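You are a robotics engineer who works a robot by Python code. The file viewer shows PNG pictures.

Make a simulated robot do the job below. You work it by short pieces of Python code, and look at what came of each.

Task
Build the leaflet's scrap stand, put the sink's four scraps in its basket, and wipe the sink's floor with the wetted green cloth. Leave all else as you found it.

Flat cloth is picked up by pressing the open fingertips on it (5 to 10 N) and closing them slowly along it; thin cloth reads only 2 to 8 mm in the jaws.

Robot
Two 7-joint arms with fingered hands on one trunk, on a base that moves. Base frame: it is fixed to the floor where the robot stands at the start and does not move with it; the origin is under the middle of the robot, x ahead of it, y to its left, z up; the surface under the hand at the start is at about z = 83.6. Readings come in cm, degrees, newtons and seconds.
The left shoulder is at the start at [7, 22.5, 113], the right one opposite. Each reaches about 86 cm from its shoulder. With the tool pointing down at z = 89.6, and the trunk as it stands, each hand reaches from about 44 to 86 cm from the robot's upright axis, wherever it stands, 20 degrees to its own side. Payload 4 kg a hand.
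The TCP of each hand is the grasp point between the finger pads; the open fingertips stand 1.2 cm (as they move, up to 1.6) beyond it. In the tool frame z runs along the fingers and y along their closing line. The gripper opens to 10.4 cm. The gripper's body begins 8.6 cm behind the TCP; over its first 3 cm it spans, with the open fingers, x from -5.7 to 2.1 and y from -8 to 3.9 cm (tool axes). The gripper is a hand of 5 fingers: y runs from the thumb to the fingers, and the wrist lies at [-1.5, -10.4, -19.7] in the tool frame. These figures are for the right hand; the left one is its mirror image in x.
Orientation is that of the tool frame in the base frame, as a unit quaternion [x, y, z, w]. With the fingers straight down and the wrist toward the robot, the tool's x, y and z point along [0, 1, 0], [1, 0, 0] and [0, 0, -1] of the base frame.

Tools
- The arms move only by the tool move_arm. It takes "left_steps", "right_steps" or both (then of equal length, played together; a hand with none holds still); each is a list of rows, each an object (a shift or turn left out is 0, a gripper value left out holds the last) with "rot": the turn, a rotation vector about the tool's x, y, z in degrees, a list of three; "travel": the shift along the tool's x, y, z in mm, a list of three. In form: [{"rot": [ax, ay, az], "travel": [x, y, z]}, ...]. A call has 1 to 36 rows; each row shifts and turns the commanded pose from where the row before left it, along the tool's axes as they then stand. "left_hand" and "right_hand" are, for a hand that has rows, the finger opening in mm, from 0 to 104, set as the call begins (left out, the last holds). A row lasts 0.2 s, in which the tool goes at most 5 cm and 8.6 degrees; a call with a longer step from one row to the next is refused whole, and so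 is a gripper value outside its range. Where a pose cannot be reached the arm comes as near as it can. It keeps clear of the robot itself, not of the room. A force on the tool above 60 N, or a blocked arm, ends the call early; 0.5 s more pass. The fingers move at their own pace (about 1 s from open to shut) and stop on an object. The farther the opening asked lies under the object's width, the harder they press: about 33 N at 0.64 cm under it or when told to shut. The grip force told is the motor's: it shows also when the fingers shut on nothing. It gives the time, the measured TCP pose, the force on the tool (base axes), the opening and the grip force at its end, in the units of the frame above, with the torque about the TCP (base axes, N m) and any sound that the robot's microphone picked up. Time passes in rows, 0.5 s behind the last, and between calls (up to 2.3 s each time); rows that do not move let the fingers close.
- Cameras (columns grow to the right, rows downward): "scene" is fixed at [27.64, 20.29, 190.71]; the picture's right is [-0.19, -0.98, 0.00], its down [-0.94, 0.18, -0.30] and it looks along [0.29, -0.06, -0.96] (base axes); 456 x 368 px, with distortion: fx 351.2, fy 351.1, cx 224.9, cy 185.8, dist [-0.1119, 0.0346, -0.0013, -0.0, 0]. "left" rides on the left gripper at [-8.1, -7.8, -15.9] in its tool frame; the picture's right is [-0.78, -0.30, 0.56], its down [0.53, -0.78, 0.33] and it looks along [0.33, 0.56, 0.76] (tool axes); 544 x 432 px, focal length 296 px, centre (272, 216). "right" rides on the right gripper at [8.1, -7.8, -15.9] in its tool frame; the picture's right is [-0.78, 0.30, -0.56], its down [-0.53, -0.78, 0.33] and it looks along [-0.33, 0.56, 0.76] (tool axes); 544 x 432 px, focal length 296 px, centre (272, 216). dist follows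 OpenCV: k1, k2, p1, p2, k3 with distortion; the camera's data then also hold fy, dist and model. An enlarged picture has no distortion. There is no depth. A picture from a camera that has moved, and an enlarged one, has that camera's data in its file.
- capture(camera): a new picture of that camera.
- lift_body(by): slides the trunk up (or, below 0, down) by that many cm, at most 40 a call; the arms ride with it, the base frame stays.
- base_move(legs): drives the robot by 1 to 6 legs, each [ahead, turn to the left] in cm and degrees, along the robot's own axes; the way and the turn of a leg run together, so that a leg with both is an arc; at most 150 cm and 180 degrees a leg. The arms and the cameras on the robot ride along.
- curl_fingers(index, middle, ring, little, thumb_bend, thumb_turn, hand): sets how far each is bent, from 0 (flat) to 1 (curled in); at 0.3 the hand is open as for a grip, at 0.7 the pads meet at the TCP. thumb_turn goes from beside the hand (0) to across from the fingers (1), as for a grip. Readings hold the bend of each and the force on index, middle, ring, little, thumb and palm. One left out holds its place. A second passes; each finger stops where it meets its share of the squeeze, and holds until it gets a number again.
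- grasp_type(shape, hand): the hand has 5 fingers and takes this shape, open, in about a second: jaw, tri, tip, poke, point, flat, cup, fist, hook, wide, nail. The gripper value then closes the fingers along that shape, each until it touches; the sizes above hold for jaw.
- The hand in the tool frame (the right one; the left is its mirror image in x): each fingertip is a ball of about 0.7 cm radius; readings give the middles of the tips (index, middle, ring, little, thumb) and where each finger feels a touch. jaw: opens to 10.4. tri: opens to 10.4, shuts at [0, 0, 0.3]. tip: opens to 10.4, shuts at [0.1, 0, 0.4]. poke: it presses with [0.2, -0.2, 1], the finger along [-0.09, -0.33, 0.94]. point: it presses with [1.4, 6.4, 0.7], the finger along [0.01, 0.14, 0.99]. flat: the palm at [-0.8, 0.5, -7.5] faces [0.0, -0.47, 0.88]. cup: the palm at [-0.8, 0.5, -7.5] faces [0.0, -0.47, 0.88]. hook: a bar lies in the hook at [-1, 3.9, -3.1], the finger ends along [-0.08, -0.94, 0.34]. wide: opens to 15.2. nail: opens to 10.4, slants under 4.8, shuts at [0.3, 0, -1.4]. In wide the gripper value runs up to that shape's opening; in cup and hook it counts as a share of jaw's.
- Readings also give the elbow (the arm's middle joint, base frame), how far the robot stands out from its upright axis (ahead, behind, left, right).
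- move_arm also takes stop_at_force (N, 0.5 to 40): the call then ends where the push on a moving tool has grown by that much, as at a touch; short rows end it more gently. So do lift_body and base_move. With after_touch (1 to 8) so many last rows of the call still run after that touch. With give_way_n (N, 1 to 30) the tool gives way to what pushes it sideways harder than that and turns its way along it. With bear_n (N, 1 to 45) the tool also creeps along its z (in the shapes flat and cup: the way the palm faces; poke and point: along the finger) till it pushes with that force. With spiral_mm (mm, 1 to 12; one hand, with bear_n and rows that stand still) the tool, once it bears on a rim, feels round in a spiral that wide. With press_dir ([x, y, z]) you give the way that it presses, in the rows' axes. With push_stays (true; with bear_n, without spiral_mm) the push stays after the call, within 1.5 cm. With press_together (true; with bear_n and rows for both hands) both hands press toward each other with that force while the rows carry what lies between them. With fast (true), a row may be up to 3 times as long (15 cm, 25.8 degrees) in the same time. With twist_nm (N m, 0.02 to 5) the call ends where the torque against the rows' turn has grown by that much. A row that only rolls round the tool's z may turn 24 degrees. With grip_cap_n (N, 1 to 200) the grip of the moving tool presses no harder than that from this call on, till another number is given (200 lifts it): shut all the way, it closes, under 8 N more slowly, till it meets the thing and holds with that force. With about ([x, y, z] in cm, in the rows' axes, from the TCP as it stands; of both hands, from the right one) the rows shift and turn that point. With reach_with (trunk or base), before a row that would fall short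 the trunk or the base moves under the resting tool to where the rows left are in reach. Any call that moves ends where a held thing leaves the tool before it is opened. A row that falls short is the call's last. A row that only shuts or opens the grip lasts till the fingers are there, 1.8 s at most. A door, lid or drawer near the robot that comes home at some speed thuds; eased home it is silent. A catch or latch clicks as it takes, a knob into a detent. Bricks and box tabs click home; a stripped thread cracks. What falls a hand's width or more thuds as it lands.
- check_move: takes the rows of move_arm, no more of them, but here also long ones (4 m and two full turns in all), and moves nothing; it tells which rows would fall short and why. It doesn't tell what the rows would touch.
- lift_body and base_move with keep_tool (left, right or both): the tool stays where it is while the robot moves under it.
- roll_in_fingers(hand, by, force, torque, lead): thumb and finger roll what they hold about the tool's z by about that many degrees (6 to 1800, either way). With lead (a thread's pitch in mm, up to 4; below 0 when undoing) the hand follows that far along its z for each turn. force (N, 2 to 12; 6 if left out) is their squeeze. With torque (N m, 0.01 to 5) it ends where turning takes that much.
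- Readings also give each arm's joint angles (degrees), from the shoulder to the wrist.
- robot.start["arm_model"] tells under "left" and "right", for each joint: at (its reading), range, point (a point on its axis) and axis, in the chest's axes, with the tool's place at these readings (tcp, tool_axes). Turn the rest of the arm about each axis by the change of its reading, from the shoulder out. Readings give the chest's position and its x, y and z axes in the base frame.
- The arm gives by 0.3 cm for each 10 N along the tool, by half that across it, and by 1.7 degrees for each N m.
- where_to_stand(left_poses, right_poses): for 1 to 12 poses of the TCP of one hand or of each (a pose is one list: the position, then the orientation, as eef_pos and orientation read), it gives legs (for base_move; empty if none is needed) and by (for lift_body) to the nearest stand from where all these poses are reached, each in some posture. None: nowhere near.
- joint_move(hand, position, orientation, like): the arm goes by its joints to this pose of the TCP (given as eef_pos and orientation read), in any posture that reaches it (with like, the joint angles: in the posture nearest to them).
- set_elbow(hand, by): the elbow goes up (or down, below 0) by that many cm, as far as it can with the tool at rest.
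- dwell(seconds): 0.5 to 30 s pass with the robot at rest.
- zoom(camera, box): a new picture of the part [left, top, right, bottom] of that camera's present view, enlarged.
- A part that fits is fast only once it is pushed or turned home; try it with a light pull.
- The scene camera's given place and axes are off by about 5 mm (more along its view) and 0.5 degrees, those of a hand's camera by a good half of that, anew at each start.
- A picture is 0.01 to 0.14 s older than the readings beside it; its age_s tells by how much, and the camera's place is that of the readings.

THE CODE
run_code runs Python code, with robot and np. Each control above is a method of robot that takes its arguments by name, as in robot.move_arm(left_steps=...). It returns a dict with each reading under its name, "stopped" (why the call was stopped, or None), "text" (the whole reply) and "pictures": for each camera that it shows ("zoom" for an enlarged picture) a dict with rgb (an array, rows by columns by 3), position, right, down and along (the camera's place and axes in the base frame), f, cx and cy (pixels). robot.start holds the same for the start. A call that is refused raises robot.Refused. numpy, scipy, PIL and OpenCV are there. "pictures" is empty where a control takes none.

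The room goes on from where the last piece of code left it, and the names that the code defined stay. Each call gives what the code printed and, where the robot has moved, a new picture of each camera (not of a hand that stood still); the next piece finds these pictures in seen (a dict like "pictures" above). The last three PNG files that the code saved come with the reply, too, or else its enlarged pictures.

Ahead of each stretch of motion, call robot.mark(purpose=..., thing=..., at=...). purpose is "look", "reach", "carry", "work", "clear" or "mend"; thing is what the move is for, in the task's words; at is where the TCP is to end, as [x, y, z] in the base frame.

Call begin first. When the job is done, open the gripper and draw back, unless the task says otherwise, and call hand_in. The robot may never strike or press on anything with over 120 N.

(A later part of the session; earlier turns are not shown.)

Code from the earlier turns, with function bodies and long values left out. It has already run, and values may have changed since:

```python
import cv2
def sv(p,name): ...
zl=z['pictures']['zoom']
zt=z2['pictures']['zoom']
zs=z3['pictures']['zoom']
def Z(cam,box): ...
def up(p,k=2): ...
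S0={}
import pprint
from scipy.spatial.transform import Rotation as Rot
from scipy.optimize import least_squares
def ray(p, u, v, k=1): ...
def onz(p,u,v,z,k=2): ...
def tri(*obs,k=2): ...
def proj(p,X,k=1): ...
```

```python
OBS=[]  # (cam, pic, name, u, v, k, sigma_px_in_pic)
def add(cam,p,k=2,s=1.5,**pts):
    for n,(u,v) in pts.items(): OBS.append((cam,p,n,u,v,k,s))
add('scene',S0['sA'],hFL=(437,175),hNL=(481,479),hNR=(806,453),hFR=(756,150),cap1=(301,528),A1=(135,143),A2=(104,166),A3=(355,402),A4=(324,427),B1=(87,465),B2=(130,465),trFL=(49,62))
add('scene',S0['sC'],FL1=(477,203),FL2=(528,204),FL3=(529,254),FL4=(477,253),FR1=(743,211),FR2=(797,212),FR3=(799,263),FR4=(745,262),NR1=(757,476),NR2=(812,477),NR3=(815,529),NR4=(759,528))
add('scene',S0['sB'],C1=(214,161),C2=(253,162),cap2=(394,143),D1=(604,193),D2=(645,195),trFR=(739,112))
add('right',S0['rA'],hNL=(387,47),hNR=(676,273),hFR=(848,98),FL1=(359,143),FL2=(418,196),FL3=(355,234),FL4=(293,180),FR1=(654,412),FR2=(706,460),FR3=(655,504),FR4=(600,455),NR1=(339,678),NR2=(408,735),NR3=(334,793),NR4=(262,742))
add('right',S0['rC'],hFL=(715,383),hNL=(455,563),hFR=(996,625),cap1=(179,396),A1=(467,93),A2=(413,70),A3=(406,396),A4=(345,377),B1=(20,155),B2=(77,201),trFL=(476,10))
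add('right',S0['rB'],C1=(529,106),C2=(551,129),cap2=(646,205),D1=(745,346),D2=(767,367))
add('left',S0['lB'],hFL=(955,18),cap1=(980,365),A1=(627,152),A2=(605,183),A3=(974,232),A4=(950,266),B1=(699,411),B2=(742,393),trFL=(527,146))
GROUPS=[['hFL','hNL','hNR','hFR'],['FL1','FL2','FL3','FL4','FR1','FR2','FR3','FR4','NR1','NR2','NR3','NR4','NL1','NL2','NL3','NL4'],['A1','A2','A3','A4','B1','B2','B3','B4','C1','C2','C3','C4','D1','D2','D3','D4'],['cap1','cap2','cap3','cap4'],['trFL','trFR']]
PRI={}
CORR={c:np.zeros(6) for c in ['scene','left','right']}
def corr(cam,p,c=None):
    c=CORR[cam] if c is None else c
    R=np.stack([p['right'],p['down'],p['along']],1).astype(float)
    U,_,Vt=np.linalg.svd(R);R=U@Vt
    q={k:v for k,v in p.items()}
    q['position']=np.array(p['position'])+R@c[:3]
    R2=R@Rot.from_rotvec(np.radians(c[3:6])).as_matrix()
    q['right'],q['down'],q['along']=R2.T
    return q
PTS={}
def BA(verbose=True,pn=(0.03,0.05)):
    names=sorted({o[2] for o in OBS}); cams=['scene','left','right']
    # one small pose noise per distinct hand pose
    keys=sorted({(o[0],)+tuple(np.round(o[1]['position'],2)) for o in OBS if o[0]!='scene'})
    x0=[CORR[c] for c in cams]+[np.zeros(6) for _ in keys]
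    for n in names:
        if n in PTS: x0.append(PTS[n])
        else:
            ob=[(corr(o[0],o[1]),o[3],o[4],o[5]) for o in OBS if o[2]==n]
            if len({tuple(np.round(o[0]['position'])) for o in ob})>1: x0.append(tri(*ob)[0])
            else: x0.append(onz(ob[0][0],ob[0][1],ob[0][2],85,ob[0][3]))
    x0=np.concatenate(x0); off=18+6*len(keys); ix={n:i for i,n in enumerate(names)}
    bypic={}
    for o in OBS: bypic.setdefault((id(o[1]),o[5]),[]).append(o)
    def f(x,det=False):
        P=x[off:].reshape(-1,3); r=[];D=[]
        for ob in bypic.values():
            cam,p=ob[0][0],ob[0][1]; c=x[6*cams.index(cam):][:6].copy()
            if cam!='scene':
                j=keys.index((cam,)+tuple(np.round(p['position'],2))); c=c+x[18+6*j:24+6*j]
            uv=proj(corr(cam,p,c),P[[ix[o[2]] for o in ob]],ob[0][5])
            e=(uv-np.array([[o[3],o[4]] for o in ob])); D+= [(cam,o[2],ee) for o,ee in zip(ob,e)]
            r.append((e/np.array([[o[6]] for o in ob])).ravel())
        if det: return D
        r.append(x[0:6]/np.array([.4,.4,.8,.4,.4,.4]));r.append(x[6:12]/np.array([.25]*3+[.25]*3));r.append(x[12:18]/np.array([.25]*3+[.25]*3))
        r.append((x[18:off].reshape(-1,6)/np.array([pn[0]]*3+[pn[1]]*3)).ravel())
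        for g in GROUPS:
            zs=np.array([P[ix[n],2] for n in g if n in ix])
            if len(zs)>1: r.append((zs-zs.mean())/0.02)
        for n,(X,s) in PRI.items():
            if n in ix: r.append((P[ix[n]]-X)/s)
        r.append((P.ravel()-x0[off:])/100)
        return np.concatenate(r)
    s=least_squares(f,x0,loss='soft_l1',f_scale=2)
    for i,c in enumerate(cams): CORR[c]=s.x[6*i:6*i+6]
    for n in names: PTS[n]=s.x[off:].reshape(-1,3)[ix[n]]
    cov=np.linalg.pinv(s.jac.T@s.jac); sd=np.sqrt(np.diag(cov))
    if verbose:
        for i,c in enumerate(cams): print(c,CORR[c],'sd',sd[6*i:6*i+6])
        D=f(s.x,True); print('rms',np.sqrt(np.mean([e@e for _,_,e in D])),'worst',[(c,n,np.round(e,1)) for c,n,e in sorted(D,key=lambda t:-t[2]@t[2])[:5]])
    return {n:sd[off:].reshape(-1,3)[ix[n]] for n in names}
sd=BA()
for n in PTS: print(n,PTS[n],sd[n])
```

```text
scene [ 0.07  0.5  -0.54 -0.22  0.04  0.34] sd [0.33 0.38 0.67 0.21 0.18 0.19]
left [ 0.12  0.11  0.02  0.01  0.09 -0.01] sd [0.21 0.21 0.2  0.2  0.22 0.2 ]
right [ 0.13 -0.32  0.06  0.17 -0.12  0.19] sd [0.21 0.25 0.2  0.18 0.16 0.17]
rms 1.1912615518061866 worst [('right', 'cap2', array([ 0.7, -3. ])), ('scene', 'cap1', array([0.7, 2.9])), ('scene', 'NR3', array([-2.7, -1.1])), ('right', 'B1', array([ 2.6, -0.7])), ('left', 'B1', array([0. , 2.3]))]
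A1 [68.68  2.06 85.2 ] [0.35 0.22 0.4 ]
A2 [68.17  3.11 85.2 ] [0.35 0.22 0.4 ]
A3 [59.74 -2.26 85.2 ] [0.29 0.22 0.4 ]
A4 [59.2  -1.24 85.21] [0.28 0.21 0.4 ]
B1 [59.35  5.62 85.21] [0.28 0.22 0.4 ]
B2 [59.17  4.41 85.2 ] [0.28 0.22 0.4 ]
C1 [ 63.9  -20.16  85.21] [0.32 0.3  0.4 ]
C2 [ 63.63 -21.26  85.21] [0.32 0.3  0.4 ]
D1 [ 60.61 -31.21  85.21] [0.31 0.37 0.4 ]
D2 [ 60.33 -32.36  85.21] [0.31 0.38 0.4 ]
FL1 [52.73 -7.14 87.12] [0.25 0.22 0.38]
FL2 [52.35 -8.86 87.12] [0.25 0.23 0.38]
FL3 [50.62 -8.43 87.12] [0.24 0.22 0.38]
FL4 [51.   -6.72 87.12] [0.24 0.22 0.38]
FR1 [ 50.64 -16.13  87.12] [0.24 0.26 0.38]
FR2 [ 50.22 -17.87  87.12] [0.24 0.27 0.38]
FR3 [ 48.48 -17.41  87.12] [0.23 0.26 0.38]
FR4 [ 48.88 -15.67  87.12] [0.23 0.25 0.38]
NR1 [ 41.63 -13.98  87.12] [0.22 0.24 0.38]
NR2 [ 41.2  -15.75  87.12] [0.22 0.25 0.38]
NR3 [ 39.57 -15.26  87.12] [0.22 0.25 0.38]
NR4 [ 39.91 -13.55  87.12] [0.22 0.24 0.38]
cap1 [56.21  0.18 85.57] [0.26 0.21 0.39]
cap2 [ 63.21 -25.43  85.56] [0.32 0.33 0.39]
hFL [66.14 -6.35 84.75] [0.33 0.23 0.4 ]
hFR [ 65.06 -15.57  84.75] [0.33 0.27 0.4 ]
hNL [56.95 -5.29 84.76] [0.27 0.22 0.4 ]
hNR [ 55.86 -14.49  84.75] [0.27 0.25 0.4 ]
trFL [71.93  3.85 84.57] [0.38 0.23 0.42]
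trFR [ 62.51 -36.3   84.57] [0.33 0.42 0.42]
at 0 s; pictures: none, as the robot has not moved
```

```python
P0=robot.start['pictures']
sc=corr('scene',P0['scene']); rc=corr('right',P0['right']); lc=corr('left',P0['left'])
def C(key): 
    return corr({'s':'scene','r':'right','l':'left'}[key[0]],S0[key])
zl_=corr('scene',zl); zs_=corr('scene',zs); zt_=corr('scene',zt)
print('leaf TR',tri((zl_,443,76,1),(rc,485,87,1)))
print('leaf BL',tri((C('sA'),78,25),(C('lB'),535,110),(C('rC'),535,25)))
print('leaf BR',onz(C('sB'),797,78,85.0))
X=tri((zl_,443,76,1),(rc,485,87,1))[0]
print('leaf TL',onz(zl_,31,66,X[2],1))
print('drain knob',tri((C('lS'),480,608),(zs_,256,232,1)))
print('scrap small',tri((C('lS'),204,350),(zs_,225,189,1)))
print('scrap big',tri((C('lS'),272,360),(zs_,233,194,1)))
print('scrap green',tri((C('lS'),358,360),(zs_,244,198,1)))
print('spout end',tri((C('lT'),285,388),(C('sT'),701,347)))
print('lever tip',tri((C('lT'),656,453),(C('sT'),741,280)))
print('lever root',tri((C('lT'),728,523),(C('sT'),751,318)))
print('valve end',tri((C('lT'),763,573),(C('sT'),757,347)))
print('spout top',tri((C('lT'),345,65),(C('sT'),718,90)))
print('teal FR corner',tri((C('lT'),362,610),(C('sT'),438,172)))
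# circle fits
def fitcirc(obs,x0):
    # obs: list (pic,[pixels]); horizontal circle cx,cy,z,r
    def f(x):
        r=[]
        for p,px in obs:
            for u,v in px:
                X=onz(p,u,v,x[2]); r.append(np.hypot(*(X[:2]-x[:2]))-x[3])
        return r
    s=least_squares(f,x0); return s.x,np.abs(s.fun).max()
print('cup rim',fitcirc([(C('sB'),[(467,215),(576,320),(371,300),(480,405),(540,243),(402,236),(545,383)]),(C('rB'),[(592,221),(688,320),(527,290),(616,389),(552,232),(660,256),(556,359)])],[57,-26,88,2.7]))
print('basket rim',fitcirc([(C('sD'),[(247,166),(354,264),(156,250),(262,356),(320,193),(184,189),(326,333)]),(C('rB'),[(465,443),(641,640),(285,640),(465,824),(340,490),(590,500),(590,772)])],[48,-28,90,4.5]))
print('base ring',fitcirc([(C('sC'),[(630,282),(727,378),(535,375),(632,467)]),(C('rA'),[(335,339),(501,470),(167,480),(335,603)])],[46,-12,85,3.5]))
print('base ring inner',fitcirc([(C('sC'),[(630,294),(715,378),(547,375),(632,456)]),(C('rA'),[(335,357),(481,470),(191,480),(335,585)])],[46,-12,85,3.5]))
print('ring outer',fitcirc([(C('sA'),[(620,157),(788,320),(454,312),(620,471)]),(C('rC'),[(940,660),(545,545),(690,437),(850,752)])],[61,-10,84.7,4.7]))
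print('ring inner',fitcirc([(C('sA'),[(620,187),(757,320),(485,312),(620,443)]),(C('rC'),[(908,660),(580,550),(690,463),(800,736)])],[61,-10,84.7,4.7]))
print('strainer knob',tri((C('sC'),315,316),(rc,0,0,1))[0], onz(C('sC'),294,353,84.3), onz(C('sC'),208,353,84.3))
```

```text
leaf TR (array([ 77.9 , -41.77, 110.75]), [0.08, 0.08])
leaf BL (array([72.94,  2.84, 84.57]), [0.07, 0.1, 0.04])
leaf BR [ 63.08 -38.13  85.  ]
leaf TL [ 87.48  -0.61 110.75]
drain knob (array([66.28, 27.78, 67.14]), [0.21, 0.21])
scrap small (array([74.55, 31.22, 64.72]), [0.07, 0.07])
scrap big (array([73.67, 30.19, 64.51]), [0.03, 0.03])
scrap green (array([72.77, 28.72, 64.41]), [0.04, 0.04])
spout end (array([ 78.5 ,  26.58, 107.29]), [0.02, 0.02])
lever tip (array([89.89, 24.88, 94.47]), [0.01, 0.01])
lever root (array([89.59, 24.85, 91.24]), [0.01, 0.01])
valve end (array([88.76, 24.96, 89.59]), [0.07, 0.07])
spout top (array([ 92.37,  23.81, 106.51]), [0.0, 0.0])
teal FR corner (array([101.18,  40.26,  92.18]), [0.16, 0.16])
cup rim (array([ 57.14, -25.23,  87.65,   2.91]), np.float64(0.03966811041019147))
basket rim (array([ 45.34, -25.06,  89.62,   4.76]), np.float64(0.09340319226742544))
base ring (array([ 46.16, -11.23,  85.48,   3.28]), np.float64(0.02804813961650332))
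base ring inner (array([ 46.14, -11.23,  85.45,   2.85]), np.float64(0.039677429753964155))
ring outer (array([ 61.01, -10.45,  84.79,   4.75]), np.float64(0.09442588083969206))
ring inner (array([ 60.94, -10.45,  84.8 ,   3.93]), np.float64(0.06836831841232627))
strainer knob [49.76  0.03 98.45] [49.42 -0.27 84.3 ] [50.01  2.66 84.3 ]
at 0 s; pictures: none, as the robot has not moved
```

```python
AM=robot.start['arm_model']
def fk(h,q,chest=None,full=False):
    m=AM[h]; R=np.eye(3); t=np.zeros(3); pts=[];axs=[]
    for i in range(7):
        a=np.array(m['axis'][i]);a=a/np.linalg.norm(a);p=np.array(m['point'][i])
        pts.append(R@p+t);axs.append(R@a)
        Ri=Rot.from_rotvec(a*np.radians(q[i]-m['at'][i])).as_matrix()
        t=R@(p-Ri@p)+t; R=R@Ri
    c=np.array([0,0,112.94]) if chest is None else np.array(chest)
    P=R@np.array(m['tcp'])+t+c; T=R@np.array(m['tool_axes']).T
    if full: return P,T,np.array(pts)+c,np.array(axs)
    return P,T
def ik(h,P,T,q0,chest=None,it=60,wq=0.0):
    q=np.array(q0,float); rg=np.array(AM[h]['range'])
    for _ in range(it):
        p,t,pts,axs=fk(h,q,chest,True)
        e=np.r_[np.array(P)-p,20*Rot.from_matrix(T@t.T).as_rotvec()]
        if np.linalg.norm(e)<0.01: break
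        J=np.vstack([np.cross(axs,p-pts).T,20*axs.T])
        free=np.ones(7)
        for _2 in range(3):
            Jf=J*free; dq=np.degrees(Jf.T@np.linalg.solve(Jf@Jf.T+0.5*np.eye(6),e))
            bad=((q<=rg[:,0]+1e-6)&(dq<0))|((q>=rg[:,1]-1e-6)&(dq>0))
            if not bad.any(): break
            free[bad]=0
        dq*=min(1,20/np.abs(dq).max()); q=np.clip(q+dq,rg[:,0],rg[:,1])
    return q,np.linalg.norm(e)
def margin(h,q):
    rg=np.array(AM[h]['range']); return np.minimum(q-rg[:,0],rg[:,1]-q).min()
def iks(h,P,T,chest=None,n=20,seed=0):
    rg=np.array(AM[h]['range']); rs=np.random.RandomState(seed); out=[]
    for i in range(n):
        q,e=ik(h,P,T,rg[:,0]+(rg[:,1]-rg[:,0])*rs.uniform(.1,.9,7),chest)
        if e<0.05: out.append(q)
    return sorted(out,key=lambda q:-margin(h,q))
print(fk('right',AM['right']['at'],full=True))
S0['rD']=Z('right',[70,95,160,167]); S0['rE']=Z('right',[195,165,285,237]); S0['rF']=Z('right',[190,160,420,432])
sv(up(S0['rD']),'a.png');sv(up(S0['rE']),'b.png');sv(up(np.clip(S0['rF']['rgb']*2.0,0,255).astype(np.uint8)),'c.png')
```

```text
(array([ 42.85, -24.36, 103.04]), array([[-0.,  1.,  0.],
       [ 1.,  0.,  0.],
       [ 0.,  0., -1.]]), array([[  6.98, -15.5 , 112.95],
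       [  6.98, -22.5 , 112.95],
       [ 11.98, -30.23, 109.31],
       [ 25.22, -47.8 , 101.98],
       [ 28.76, -41.27, 108.85],
       [ 32.41, -25.86, 122.76],
       [ 35.72, -25.86, 118.37]]), array([[ 0.  , -1.  ,  0.  ],
       [-0.59,  0.  , -0.81],
       [ 0.5 , -0.78, -0.37],
       [-0.36, -0.58,  0.73],
       [ 0.17,  0.73,  0.66],
       [ 0.64, -0.59,  0.49],
       [ 0.6 ,  0.  , -0.8 ]]))
at 0 s; pictures: a.png, b.png, c.png
```

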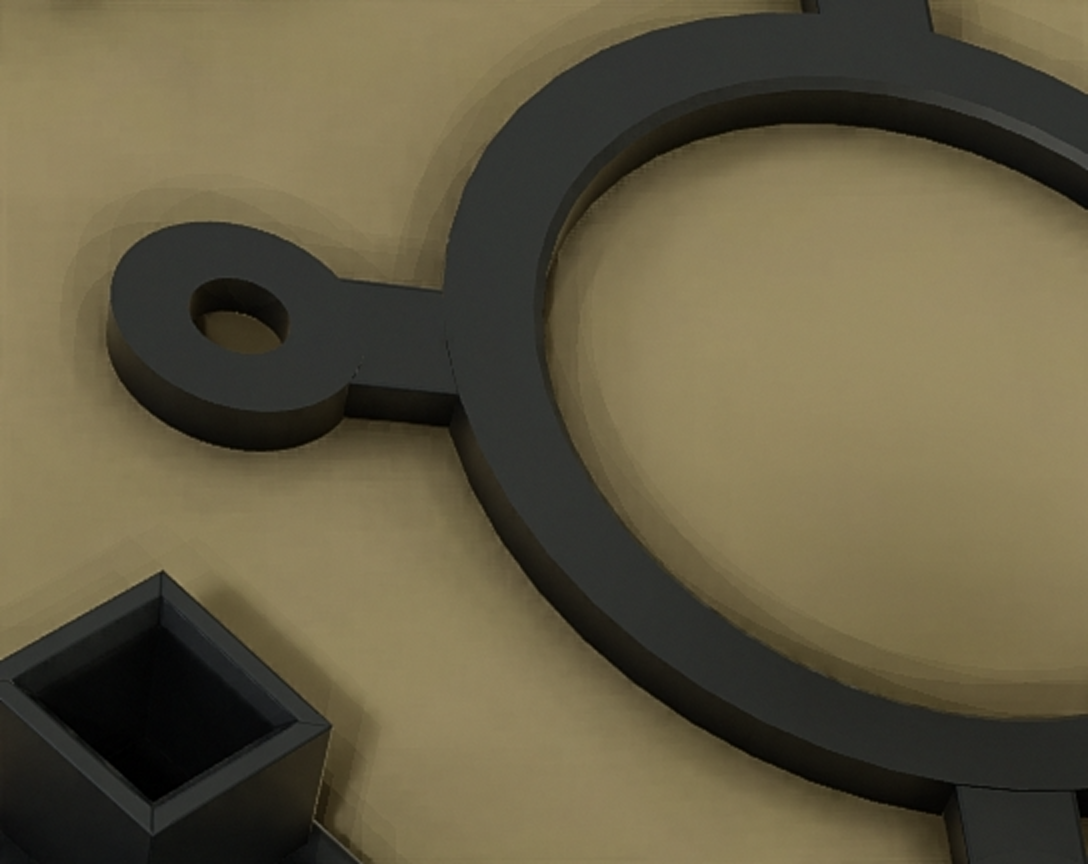

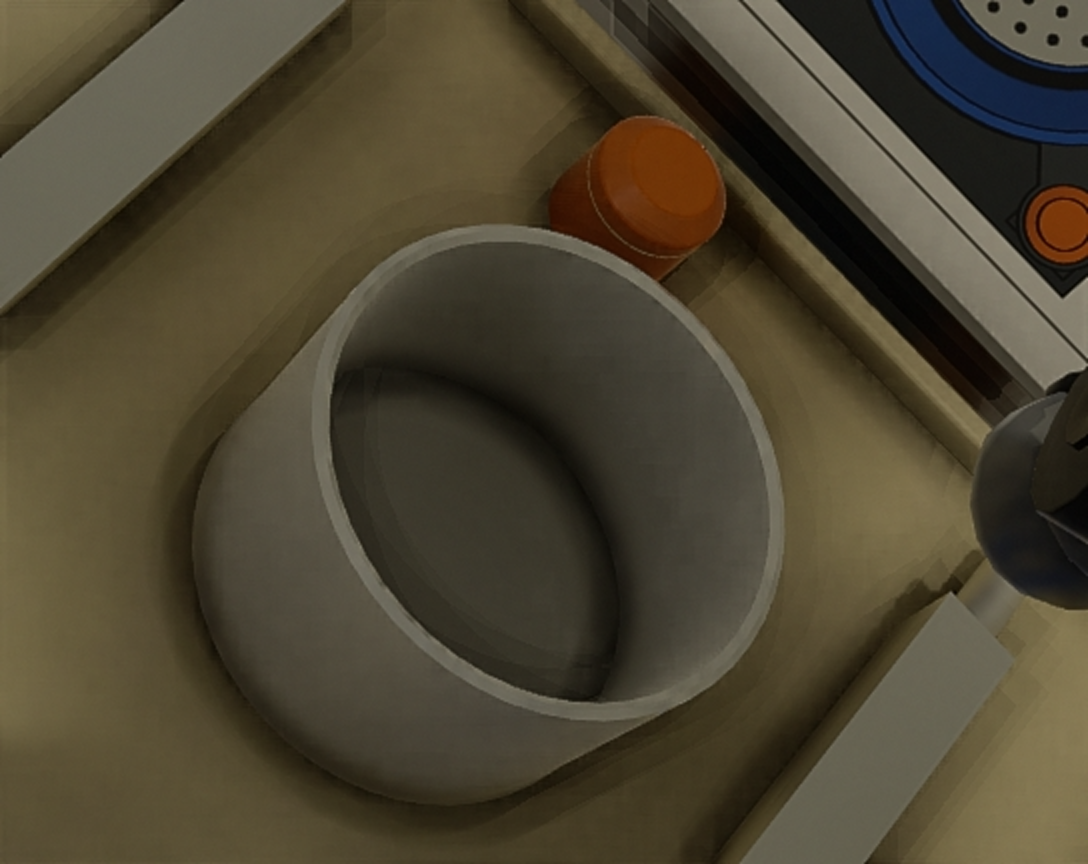

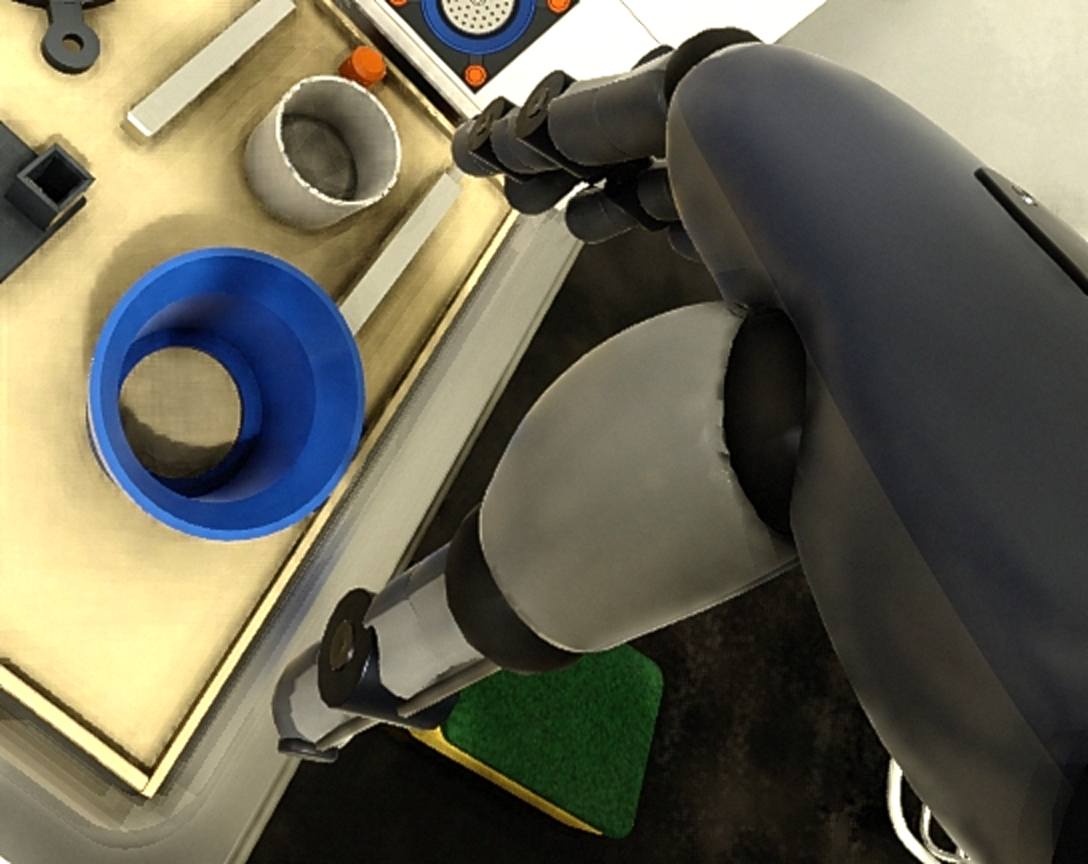

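```python
print('cup rim',fitcirc([(C('sB'),[(467,215),(576,320),(371,300),(480,405),(540,243),(402,236),(545,383)]),(C('rE'),[(505,224),(784,520),(312,405),(600,720),(360,283),(700,320),(400,630),(740,660)])],[57,-26,88,2.7]))
def circ_at(p,px,z):
    X=np.array([onz(p,u,v,z)[:2] for u,v in px]); s=least_squares(lambda x:np.hypot(*(X-x[:2]).T)-x[2],np.r_[X.mean(0),1]); return s.x,np.abs(s.fun).max().round(3)
for z in (84.0,84.2,84.4): print('cup bottom',z,circ_at(C('rE'),[(192,545),(215,450),(235,680),(330,775),(445,805),(520,790)],z))
print('lug top',circ_at(C('rD'),[(210,221),(111,295),(270,411),(150,370),(300,245),(345,388)],84.77))
for z in (84.0,84.1,84.2,84.3): print('lug bottom',z,circ_at(C('rD'),[(107,335),(135,398),(200,440),(265,451),(335,428)],z))
print('hole',circ_at(C('rD'),[(230,278),(191,307),(289,322),(250,354)],84.77))
print('socket outer',[onz(C('rD'),u,v,87.12) for u,v in [(162,571),(331,725),(151,836)]])
print('socket inner',[onz(C('rD'),u,v,87.12) for u,v in [(162,597),(298,722),(153,806),(14,684)]])
# vertical edge of FL socket
def zon(p,u,v,xy):
    o,d=ray(p,u,v,2); t=((np.array(xy[:2])-o[:2])@d[:2])/(d[:2]@d[:2]); return o+t*d
print('socket foot',zon(C('rA'),352,274,PTS['FL3']),zon(C('rC'),413,831,PTS['FL3']))
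print('post foot',zon(C('rC'),402,428,PTS['A3']),zon(C('lB'),948,287,PTS['A4']))
print('post A pin tip',tri((C('sA'),87,121),(C('lB'),572,170),(C('rC'),446,53)))
print('post B',[onz(C('lB'),u,v,85.2) for u,v in [(886,718),(941,702)]],onz(C('lB'),948,774,84.6))
print('post C',[onz(C('sB'),u,v,85.2) for u,v in [(224,481),(266,481)]],onz(C('sB'),226,117,84.6))
print('post D',[onz(C('sB'),u,v,85.2) for u,v in [(623,515),(665,515)]],onz(C('sB'),614,150,84.6))
print('cap3,4',onz(C('sC'),173,524,85.57),onz(C('sC'),285,524,85.57))
print('cap1 r',circ_at(C('rC'),[(170,369),(127,402),(236,415),(195,440)],85.3))
print('NL',[onz(C('sC'),u,v,87.12) for u,v in [(482,467),(535,468),(537,519),(482,518)]])
print('tray near',onz(C('sC'),27,578,84.57),onz(C('sD'),374,487,84.57))
```

```text
cup rim (array([ 57.14, -25.25,  87.62,   2.92]), np.float64(0.03400640434328395))
cup bottom 84.0 (array([ 57.18, -25.28,   2.78]), np.float64(0.02))
cup bottom 84.2 (array([ 57.05, -25.23,   2.76]), np.float64(0.02))
cup bottom 84.4 (array([ 56.93, -25.18,   2.74]), np.float64(0.02))
lug top (array([56.89, -5.36,  1.06]), np.float64(0.016))
lug bottom 84.0 (array([56.94, -5.34,  1.06]), np.float64(0.002))
lug bottom 84.1 (array([56.87, -5.37,  1.05]), np.float64(0.002))
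lug bottom 84.2 (array([56.81, -5.4 ,  1.05]), np.float64(0.002))
lug bottom 84.3 (array([56.75, -5.43,  1.05]), np.float64(0.002))
hole (array([56.89, -5.36,  0.41]), np.float64(0.008))
socket outer [array([52.78, -7.12, 87.12]), array([52.36, -8.9 , 87.12]), array([50.56, -8.48, 87.12])]
socket inner [array([52.56, -7.26, 87.12]), array([52.22, -8.69, 87.12]), array([50.81, -8.33, 87.12]), array([51.12, -6.95, 87.12])]
socket foot [50.64 -8.48 85.02] [50.63 -8.46 84.98]
post foot [59.74 -2.27 84.06] [59.2  -1.25 84.19]
post A pin tip (array([69.84,  3.31, 84.68]), [0.1, 0.1, 0.03])
post B [array([49.57,  7.1 , 85.2 ]), array([49.34,  5.95, 85.2 ])] [47.92  6.77 84.6 ]
post C [array([ 54.18, -17.65,  85.2 ]), array([ 53.94, -18.84,  85.2 ])] [ 65.39 -21.13  84.6 ]
post D [array([ 50.9 , -28.66,  85.2 ]), array([ 50.66, -29.85,  85.2 ])] [ 62.06 -32.22  84.6 ]
cap3,4 [44.17  5.42 85.57] [43.42  1.69 85.57]
cap1 r (array([56.21,  0.16,  0.89]), np.float64(0.023))
NL [array([43.75, -4.98, 87.12]), array([43.37, -6.71, 87.12]), array([41.68, -6.33, 87.12]), array([42.07, -4.54, 87.12])]
tray near [43.5  10.57 84.57] [ 34.   -29.44  84.57]
at 0 s; pictures: none, as the robot has not moved
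```

```python
ST=dict(robot.start)
def upd(r,show=True,h=None):
    for k,v in r.items():
        if k not in('pictures',): ST[k]=v
    if show:
        keep=[l for l in r['text'].split('\n') if not (h and l.startswith('left_' if h=='right' else 'right_')) and not l.startswith(('chest axes','stands out','trunk travel','robot x'))]
        print('\n'.join(keep))
    return r
def pose(h): return np.array(ST[h+'_eef_pos'],float),Rot.from_quat(ST[h+'_orientation']).as_matrix()
RD=np.array([[0,1,0],[1,0,0],[0,0,-1.]]).T
def Rz(a): return Rot.from_euler('z',a,degrees=True).as_matrix()
def Rx(a): return Rot.from_euler('x',a,degrees=True).as_matrix()
def Ry(a): return Rot.from_euler('y',a,degrees=True).as_matrix()
def down(yaw): return Rz(yaw)@RD
def slerp(A,B,t): return A@Rot.from_rotvec(t*Rot.from_matrix(A.T@B).as_rotvec()).as_matrix()
def angd(A,B): return np.degrees(np.linalg.norm(Rot.from_matrix(A.T@B).as_rotvec()))
def traj(start,wps,v=4.0,w=7.5,blend=3.0,ease=True,vend=None):
    W=[start]+[(np.array(p,float),R) for p,R in wps]
    L=lambda a,b:max(np.linalg.norm(a[0]-b[0])/v,angd(a[1],b[1])/w)
    mix=lambda a,b,t:(a[0]+(b[0]-a[0])*t,slerp(a[1],b[1],t))
    dense=[W[0]];prev=W[0]
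    for i in range(1,len(W)):
        if i<len(W)-1:
            t0=min(0.5,blend/v/max(L(W[i-1],W[i]),1e-6));t1=min(0.5,blend/v/max(L(W[i],W[i+1]),1e-6))
            a=mix(W[i],W[i-1],t0);b=mix(W[i],W[i+1],t1)
            dense+=[mix(prev,a,t) for t in np.linspace(0,1,12)[1:]]
            dense+=[mix(mix(a,W[i],t),mix(W[i],b,t),t) for t in np.linspace(0,1,9)[1:]];prev=b
        else: dense+=[mix(prev,W[i],t) for t in np.linspace(0,1,12)[1:]]
    s=np.r_[0,np.cumsum([L(a,b) for a,b in zip(dense,dense[1:])])]
    S=s[-1]; n=max(1,int(np.ceil(S)))
    if ease and S>1.5:
        n=int(np.ceil(S+1.4)); wt=np.ones(n); wt[0]=.55; wt[-1]=.35; 
        if n>3: wt[-2]=.7
    else: wt=np.ones(n)
    ss=np.cumsum(wt)/wt.sum()*S; out=[]
    for x in ss:
        j=min(max(np.searchsorted(s,x-1e-9),1),len(s)-1); out.append(mix(dense[j-1],dense[j],min(1,(x-s[j-1])/max(s[j]-s[j-1],1e-9))))
    return out
def torows(start,T):
    rows=[];p,R=start
    for p2,R2 in T:
        rows.append({'travel':[float(x) for x in R.T@(p2-p)*10],'rot':[float(x) for x in np.degrees(Rot.from_matrix(R.T@R2).as_rotvec())]});p,R=p2,R2
    return rows
def plan(h,wps,start=None,**k):
    st=pose(h) if start is None else start
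    return torows(st,traj(st,wps,**k))
def go(h,wps,hand=None,v=4.0,w=7.5,blend=3.0,ease=True,show=True,still=0,**kw):
    rows=plan(h,wps,v=v,w=w,blend=blend,ease=ease)+[{}]*0+[{'travel':[0,0,0]}]*still
    a={h+'_steps':rows}
    if hand is not None: a[h+'_hand']=hand
    r=robot.move_arm(**a,**kw); upd(r,show,h)
    p,R=pose(h); print('err',p-np.array(wps[-1][0]),round(angd(R,wps[-1][1]),2),'rows',len(rows))
    return r
def chk(h,wps,**k):
    rows=plan(h,wps,**k)
    if len(rows)>36: rows=plan(h,wps,v=12,w=22)
    r=robot.check_move(**{h+'_steps':rows}); print(r['text']); return r
CUP=np.array([57.14,-25.25]); BASE=np.array([46.14,-11.23])
r=chk('right',[((57.14,-25.1,93),down(0)),((57.14,-25.1,87),down(0)),((57.14,-25.1,92),down(0)),((46.14,-11.1,92),down(0)),((46.14,-11.1,88),down(0))])
print(r.keys())
```

```text
every row is in reach
right fingertips at the last pose, as now bent (base frame): [[52.0, -10.5, 87.8], [52.1, -12.2, 87.7], [52.1, -13.9, 88.1], [51.9, -15.4, 90.0], [40.3, -11.1, 87.9]]
dict_keys(['stopped', 'text', 'every row is in reach', 'right fingertips at the last pose, as now bent (base frame)', 'pictures'])
at 0 s; pictures: scene
```

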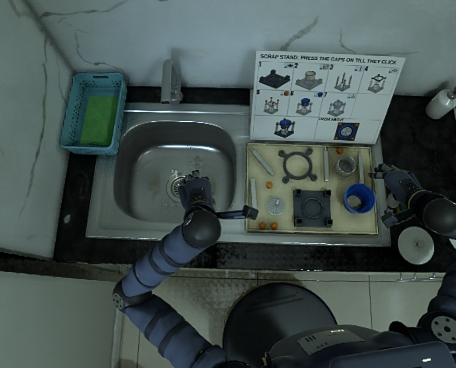

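```python
robot.mark(purpose='reach',thing='cup',at=[57.14,-25.1,92.5])
upd(robot.grasp_type(shape='tri',hand='right'),h='right')
r=go('right',[((55.5,-25.0,97),down(0)),((57.14,-25.1,92.5),down(0))],hand=74)
```

```text
time_s: 0.9
right_eef_pos: [42.84, -24.31, 103.02]
right_orientation: [0.706, 0.708, -0.001, 0.0]
right_ft_force: [0.0, -0.1, -0.1]
right_ft_torque: [0.02, -0.02, -0.02]
right_width: 10.21
right_gripper_force: 0.0
right_shape: tri
right_bend: [0.31, 0.3, 0.92, 0.92, 0.3, 0.97]
right_finger forces: [0.1, 0.1, 0.1, 0.0, 0.0, 0.0]
right_fingertips: [[0.93, 5.84, 0.26], [-0.87, 5.83, 0.43], [-2.55, -0.84, -4.97], [-3.65, -0.8, -5.57], [-0.06, -5.91, 0.14]]
right_joint angles: [54.0, 51.4, -22.5, 136.6, 62.3, -115.0, 53.8]
right_elbow: [25.21, -47.97, 102.04]
chest position: [-0.06, -0.06, 112.94]
time_s: 2.8
right_eef_pos: [57.24, -25.2, 92.65]
right_orientation: [0.706, 0.708, -0.001, 0.0]
right_ft_force: [0.1, -0.6, -0.1]
right_ft_torque: [0.01, 0.05, 0.0]
right_width: 7.24
right_gripper_force: 0.1
right_shape: tri
right_bend: [0.41, 0.42, 0.95, 0.96, 0.44, 0.99]
right_finger forces: [0.0, 0.0, 0.0, 0.1, 0.1, 0.1]
right_fingertips: [[0.92, 4.39, 0.35], [-0.97, 4.37, 0.42], [-2.5, -0.61, -5.47], [-3.7, -0.79, -6.21], [0.01, -4.45, 0.47]]
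right_joint angles: [52.9, 49.1, -42.7, 110.1, 46.2, -86.8, 42.6]
right_elbow: [25.88, -46.65, 100.64]
right joints allow a turn about the tool's z of: [150.0, -200.0]
chest position: [0.05, -0.02, 113.15]
err [ 0.1  -0.1   0.15] 0.2 rows 7
at 3 s; pictures: scene, right
```

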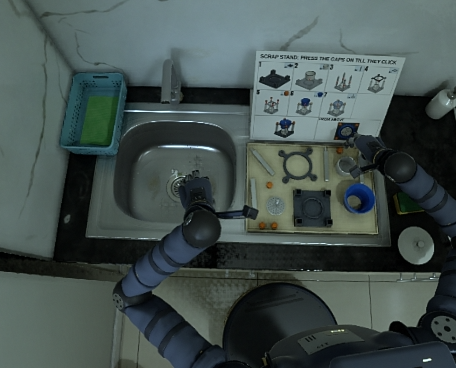

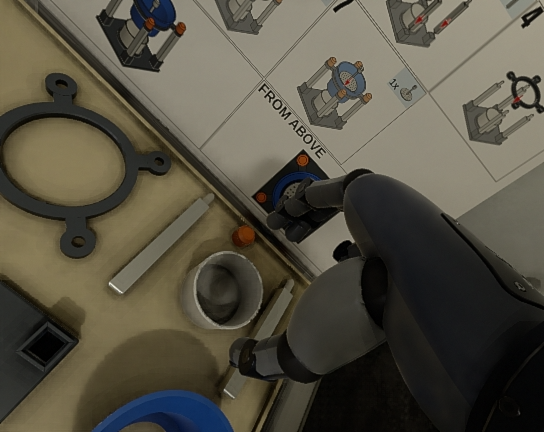

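```python
def show(cam,p,name,pts=None,k=2,gain=1.0,circles=(),lines=()):
    im=np.clip(up(p,k).astype(float)*gain,0,255).astype(np.uint8).copy(); q=corr(cam,p)
    H,W=im.shape[:2]
    for n,X in (pts or {}).items():
        if (np.array(X)-q['position'])@q['along']<1: continue
        u,v=proj(q,X,k)[0]
        if 0<=u<W and 0<=v<H:
            cv2.circle(im,(int(round(u)),int(round(v))),2,(255,0,0),-1); cv2.putText(im,n,(int(u)+5,int(v)-5),0,0.45,(255,255,0),1)
    for c in circles:
        t=np.linspace(0,2*np.pi,48); uv=proj(q,np.c_[c[0]+c[3]*np.cos(t),c[1]+c[3]*np.sin(t),0*t+c[2]],k)
        for u,v in uv: cv2.circle(im,(int(round(u)),int(round(v))),1,(0,255,0),-1)
    for L in lines:
        uv=proj(q,np.array(L),k); cv2.polylines(im,[np.round(uv).astype(np.int32)],False,(0,255,255),1)
    sv(im,name)
r1a=Z('right',[0,60,230,243]); r1b=Z('right',[0,215,200,374]); r1c=Z('right',[160,180,330,400])
show('right',r1a,'a.png',PTS,gain=1.4);show('right',r1b,'b.png',PTS,gain=1.4);show('right',r1c,'c.png',PTS,gain=1.4,circles=[(57.14,-25.25,87.62,2.92)])
```

```text
at 3 s; pictures: a.png, b.png, c.png
```

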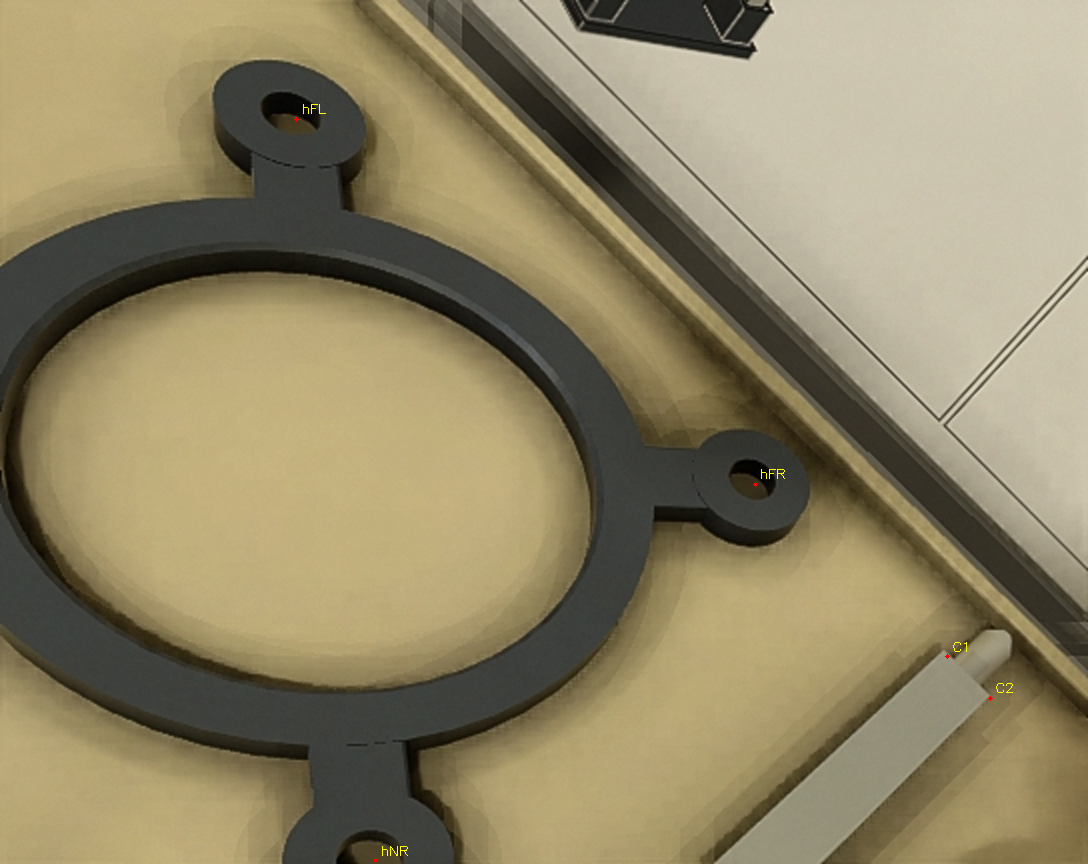

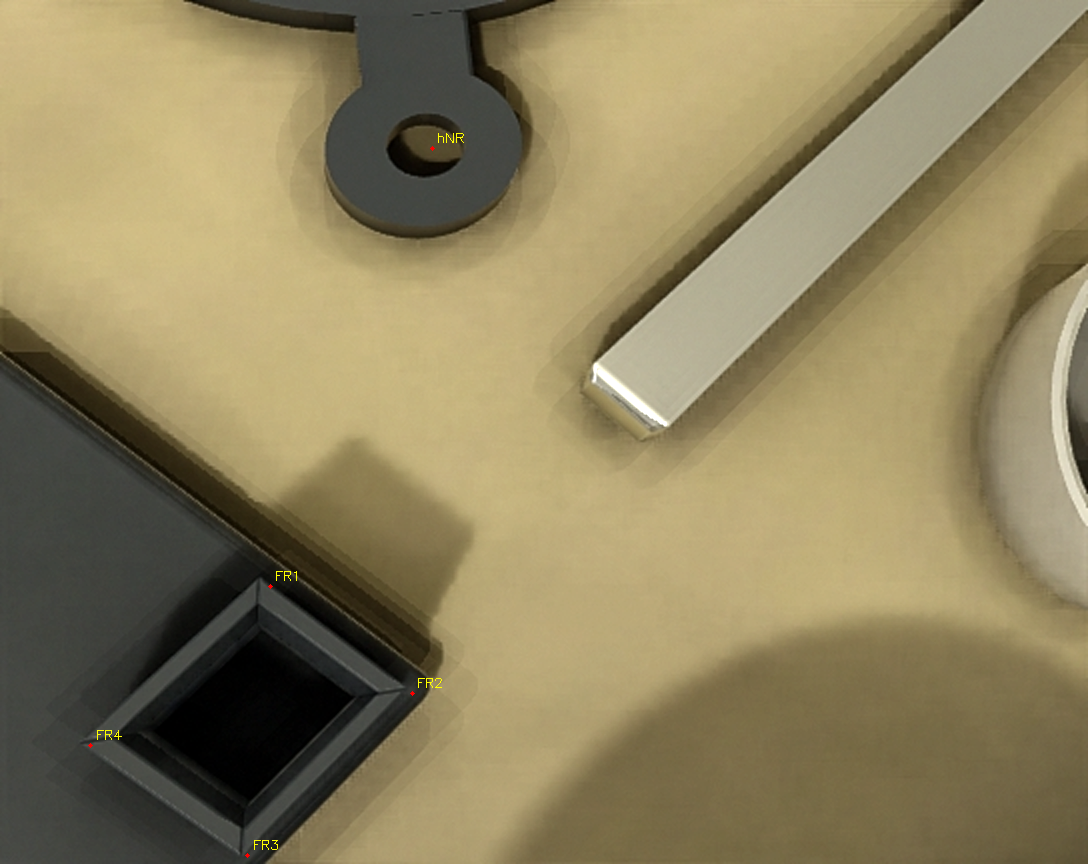

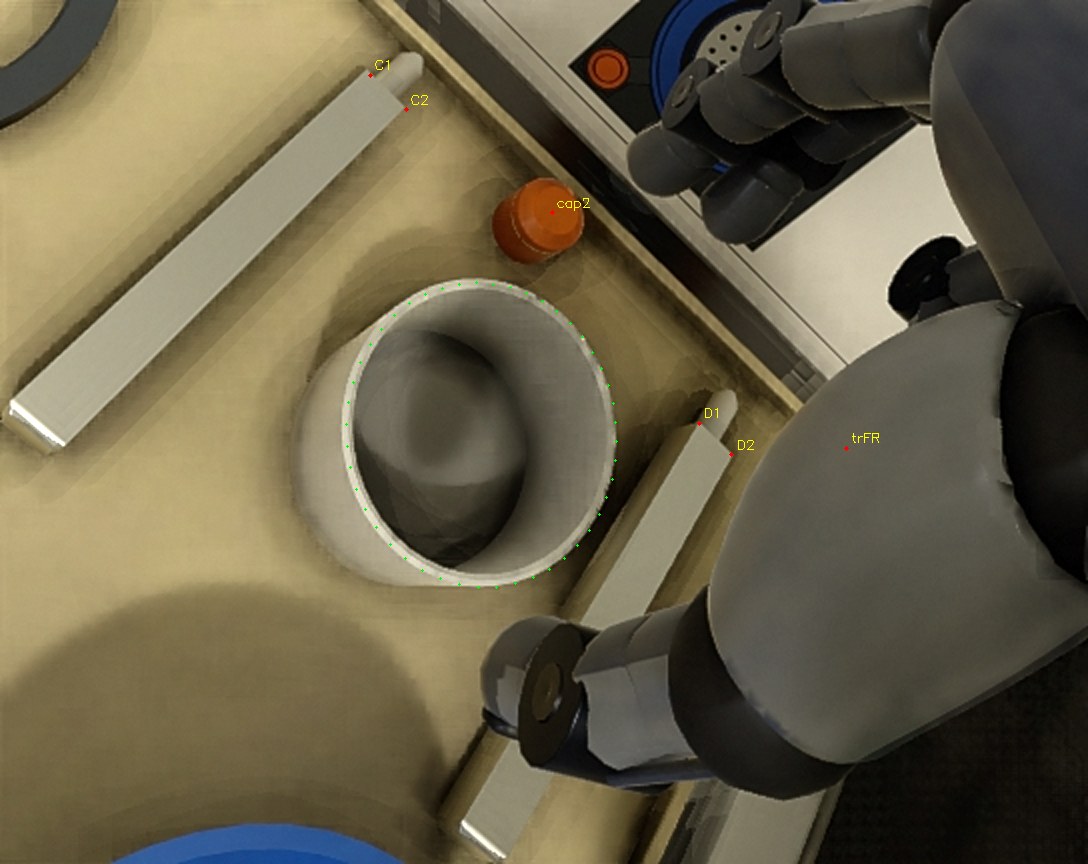

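```python
add('right',r1a,hFL=(290,112),hFR=(752,479),C1=(945,650),C2=(989,694))
add('right',r1b,hNR=(425,145),FR1=(260,577),FR2=(410,687),FR3=(243,856),FR4=(81,743),C3=(598,363),C4=(669,425))
add('right',r1c,cap2=(553,208),D1=(698,420),D2=(731,452),D3=(466,818))
add('scene',S0['sB'],C3=(224,478),C4=(266,478),D3=(623,513))
sd=BA()
for n in ['FR1','FR3','FL1','NR3','hNR','C1','C2','C3','C4','D1','D2','D3','cap2']: print(n,PTS[n],sd[n])
p,R=pose('right'); tips=p+np.array(ST['right_fingertips'])@R.T
print(proj(corr('right',r1c),tips,2), proj(r1c,tips,2), [0.7*r1c['f']*2/((t-r1c['position'])@r1c['along']) for t in tips])
print('cup rim',fitcirc([(C('sB'),[(467,215),(576,320),(371,300),(480,405),(540,243),(402,236),(545,383)]),(C('rE'),[(505,224),(784,520),(312,405),(600,720),(360,283),(700,320),(400,630),(740,660)]),(corr('right',r1c),[(475,278),(616,445),(341,420),(480,587),(382,314),(575,325),(376,530),(585,535)])],[57,-26,88,2.7]))
print('base ring inner',fitcirc([(C('sC'),[(630,294),(715,378),(547,375),(632,456)]),(C('rA'),[(335,357),(481,470),(191,480),(335,585)])],[46,-12,85,3.5]))
```

```text
scene [ 0.11  0.49 -0.44 -0.22  0.01  0.24] sd [0.29 0.36 0.35 0.18 0.16 0.16]
left [ 0.09  0.09 -0.01 -0.02  0.05 -0.08] sd [0.2  0.2  0.19 0.19 0.21 0.19]
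right [ 0.1  -0.31  0.09  0.32 -0.1   0.19] sd [0.19 0.22 0.19 0.14 0.13 0.15]
rms 1.2194984916190883 worst [('right', 'cap2', array([ 1.4, -3.3])), ('right', 'FR1', array([-1.5, -2.8])), ('scene', 'NR3', array([-2.9, -1.1])), ('scene', 'cap1', array([0.7, 2.8])), ('right', 'B1', array([ 2.4, -0.8]))]
FR1 [ 50.7  -16.01  87.22] [0.21 0.2  0.22]
FR3 [ 48.51 -17.37  87.22] [0.21 0.2  0.22]
FL1 [52.75 -7.09 87.22] [0.21 0.2  0.22]
NR3 [ 39.63 -15.21  87.22] [0.21 0.2  0.22]
hNR [ 55.86 -14.41  84.89] [0.21 0.2  0.23]
C1 [ 63.93 -20.03  85.33] [0.23 0.21 0.23]
C2 [ 63.65 -21.15  85.33] [0.23 0.21 0.23]
C3 [ 54.31 -17.61  85.33] [0.21 0.2  0.23]
C4 [ 54.02 -18.75  85.33] [0.21 0.2  0.23]
D1 [ 60.65 -31.07  85.33] [0.23 0.23 0.23]
D2 [ 60.37 -32.22  85.33] [0.23 0.23 0.23]
D3 [ 51.06 -28.63  85.33] [0.22 0.22 0.23]
cap2 [ 63.26 -25.32  85.67] [0.23 0.22 0.24]
[[ 652.46  146.45]
 [ 727.72  201.33]
 [ 989.53  431.25]
 [1095.4   477.06]
 [ 519.24  657.26]] [[ 655.82  123.39]
 [ 730.39  178.78]
 [ 991.53  400.62]
 [1096.37  445.88]
 [ 523.29  625.6 ]] [np.float64(37.889053204575625), np.float64(36.73455296560619), np.float64(52.74270090158971), np.float64(53.64816044860199), np.float64(47.93413364479374)]
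cup rim (array([ 57.2 , -25.15,  87.66,   2.94]), np.float64(0.1086533268945562))
base ring inner (array([ 46.18, -11.19,  85.5 ,   2.85]), np.float64(0.04011309795818052))
at 3 s; pictures: none, as the robot has not moved
```

```python
for n,i,uv in [('ti1',0,(664,158)),('tm1',1,(739,208)),('tt1',4,(529,664))]:
    add('right',r1c,s=6,**{n:uv}); PRI[n]=(tips[i],0.03); PTS[n]=tips[i]
sd=BA()
for n in ['FR1','FR3','FL1','NR3','hNR','C1','C2','C3','C4','D1','D2','D3','cap2']: print(n,PTS[n],sd[n])
print('cup rim',fitcirc([(C('sB'),[(467,215),(576,320),(371,300),(480,405),(540,243),(402,236),(545,383)]),(C('rE'),[(505,224),(784,520),(312,405),(600,720),(360,283),(700,320),(400,630),(740,660)]),(corr('right',r1c),[(475,278),(616,445),(341,420),(480,587),(382,314),(575,325),(376,530),(585,535)])],[57,-26,88,2.7]))
print('base ring inner',fitcirc([(C('sC'),[(630,294),(715,378),(547,375),(632,456)]),(C('rA'),[(335,357),(481,470),(191,480),(335,585)])],[46,-12,85,3.5]))
```

```text
scene [ 0.01  0.51 -0.39 -0.23 -0.04  0.2 ] sd [0.28 0.35 0.34 0.17 0.15 0.15]
left [-0.01  0.15  0.05 -0.06 -0.02 -0.08] sd [0.17 0.15 0.16 0.18 0.19 0.18]
right [-0.05 -0.45  0.07  0.34 -0.13  0.17] sd [0.08 0.1  0.16 0.14 0.12 0.14]
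rms 1.348019963304488 worst [('right', 'ti1', array([-2.4, -4.2])), ('right', 'cap2', array([ 1.3, -3.3])), ('right', 'FR1', array([-1.5, -2.8])), ('scene', 'NR3', array([-2.9, -1.1])), ('scene', 'cap1', array([0.7, 2.9]))]
FR1 [ 50.75 -15.8   87.21] [0.09 0.09 0.17]
FR3 [ 48.56 -17.15  87.22] [0.08 0.09 0.17]
FL1 [52.79 -6.88 87.22] [0.1  0.09 0.17]
NR3 [ 39.68 -15.    87.22] [0.09 0.1  0.17]
hNR [ 55.9  -14.2   84.89] [0.09 0.09 0.18]
C1 [ 63.97 -19.8   85.33] [0.11 0.1  0.18]
C2 [ 63.69 -20.92  85.33] [0.11 0.1  0.18]
C3 [ 54.36 -17.39  85.33] [0.09 0.09 0.18]
C4 [ 54.06 -18.53  85.33] [0.09 0.09 0.18]
D1 [ 60.7  -30.83  85.33] [0.11 0.12 0.18]
D2 [ 60.42 -31.98  85.33] [0.11 0.12 0.18]
D3 [ 51.12 -28.4   85.33] [0.09 0.11 0.18]
cap2 [ 63.3  -25.09  85.67] [0.11 0.11 0.19]
cup rim (array([ 57.25, -24.93,  87.65,   2.93]), np.float64(0.10372974124711298))
base ring inner (array([ 46.23, -10.98,  85.51,   2.85]), np.float64(0.040032805921032644))
at 3 s; pictures: none, as the robot has not moved
```

```python
robot.mark(purpose='reach',thing='cup',at=[57.27,-24.93,87.0])
r=go('right',[((57.27,-24.93,87.0),down(0))],v=2.5,show=False)
r=upd(robot.move_arm(right_steps=[{'travel':[0,0,0]}],right_hand=0,grip_cap_n=12),h='right')
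```

```text
err [-0.06 -0.01  0.08] 0.47 rows 4
time_s: 8.8
right_eef_pos: [57.22, -24.92, 86.86]
right_orientation: [0.71, 0.705, 0.002, 0.001]
right_ft_force: [0.9, 0.0, -0.3]
right_mean force: [-0.13, 0.17, -0.26]
right_ft_torque: [0.0, 0.0, -0.01]
right_width: 0.3
right_gripper_force: 12.1
right_shape: tri
right_bend: [0.69, 0.71, 1.0, 1.0, 0.65, 1.0]
right_finger forces: [10.2, 3.9, 0.0, 0.0, 15.1, 0.0]
right_fingertips: [[0.93, 0.51, 0.46], [-0.86, 0.6, 0.3], [-2.6, -0.57, -6.4], [-3.57, -0.69, -6.95], [-0.12, -1.29, 0.19]]
right_touch: [[0.87, 0.91, -1.76], [-0.93, -0.01, 0.03], -, -, [-0.04, -0.85, 0.41]]
right_joint angles: [46.3, 48.8, -44.6, 109.1, 40.4, -80.1, 44.4]
right_elbow: [24.56, -46.68, 98.5]
right joints allow a turn about the tool's z of: [130.0, -200.0]
chest position: [0.05, -0.02, 113.15]
at 9 s; pictures: scene, right
```

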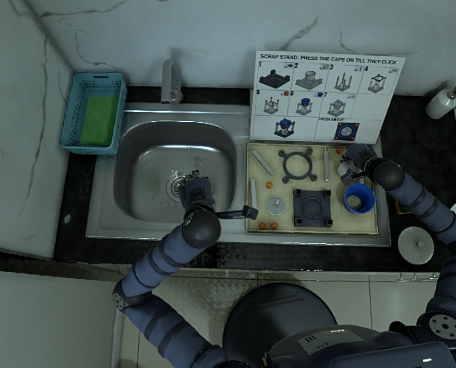

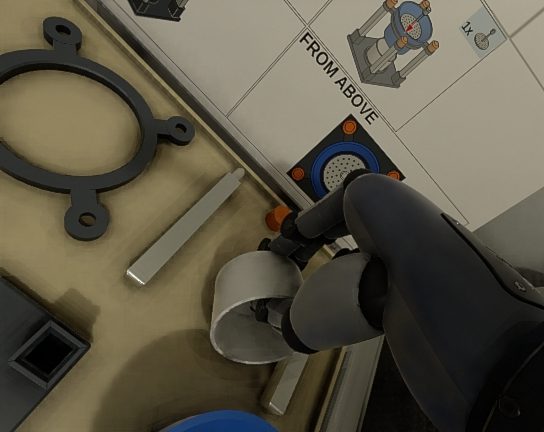

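```python
r2a=Z('right',[180,200,380,400]); s2a=Z('scene',[315,135,395,200])
show('right',r2a,'a.png',gain=1.6); show('scene',s2a,'b.png',gain=1.6)
print(r['text'])
```

```text
time_s: 8.8
left_eef_pos: [50.0, 20.94, 104.2]
left_orientation: [0.707, 0.707, 0.0, -0.001]
left_ft_force: [0.1, -0.4, 0.3]
left_mean force: [0.02, 0.04, -0.16]
left_ft_torque: [-0.02, -0.02, 0.0]
left_width: 10.35
left_gripper_force: 0.0
left_shape: jaw
left_bend: [0.3, 0.3, 0.3, 0.3, 0.3, 0.97]
left_finger forces: [0.0, 0.0, 0.0, 0.0, 0.0, 0.0]
left_fingertips: [[-0.6, 5.81, 0.31], [1.09, 5.84, 0.45], [2.75, 5.92, 0.02], [4.29, 5.65, -1.89], [0.0, -5.96, 0.16]]
left_joint angles: [61.6, 39.8, -31.1, 122.5, 52.0, -115.1, 48.5]
left_elbow: [30.7, 42.94, 102.12]
right_eef_pos: [57.22, -24.92, 86.86]
right_orientation: [0.71, 0.705, 0.002, 0.001]
right_ft_force: [0.9, 0.0, -0.3]
right_mean force: [-0.13, 0.17, -0.26]
right_ft_torque: [0.0, 0.0, -0.01]
right_width: 0.3
right_gripper_force: 12.1
right_shape: tri
right_bend: [0.69, 0.71, 1.0, 1.0, 0.65, 1.0]
right_finger forces: [10.2, 3.9, 0.0, 0.0, 15.1, 0.0]
right_fingertips: [[0.93, 0.51, 0.46], [-0.86, 0.6, 0.3], [-2.6, -0.57, -6.4], [-3.57, -0.69, -6.95], [-0.12, -1.29, 0.19]]
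right_touch: [[0.87, 0.91, -1.76], [-0.93, -0.01, 0.03], -, -, [-0.04, -0.85, 0.41]]
right_joint angles: [46.3, 48.8, -44.6, 109.1, 40.4, -80.1, 44.4]
right_elbow: [24.56, -46.68, 98.5]
right joints allow a turn about the tool's z of: [130.0, -200.0]
trunk travel left (down, up): [-62.5, 31.5]
robot x, y, heading: [-0.08, -0.01, 0.3]
stands out: [61.9, 27.0, 50.6, 54.5]
chest position: [0.05, -0.02, 113.15]
chest axes: [[1.0, 0.0, -0.0002], [0.0, 1.0, 0.0], [0.0002, 0.0, 1.0]]
at 9 s; pictures: a.png, b.png
```

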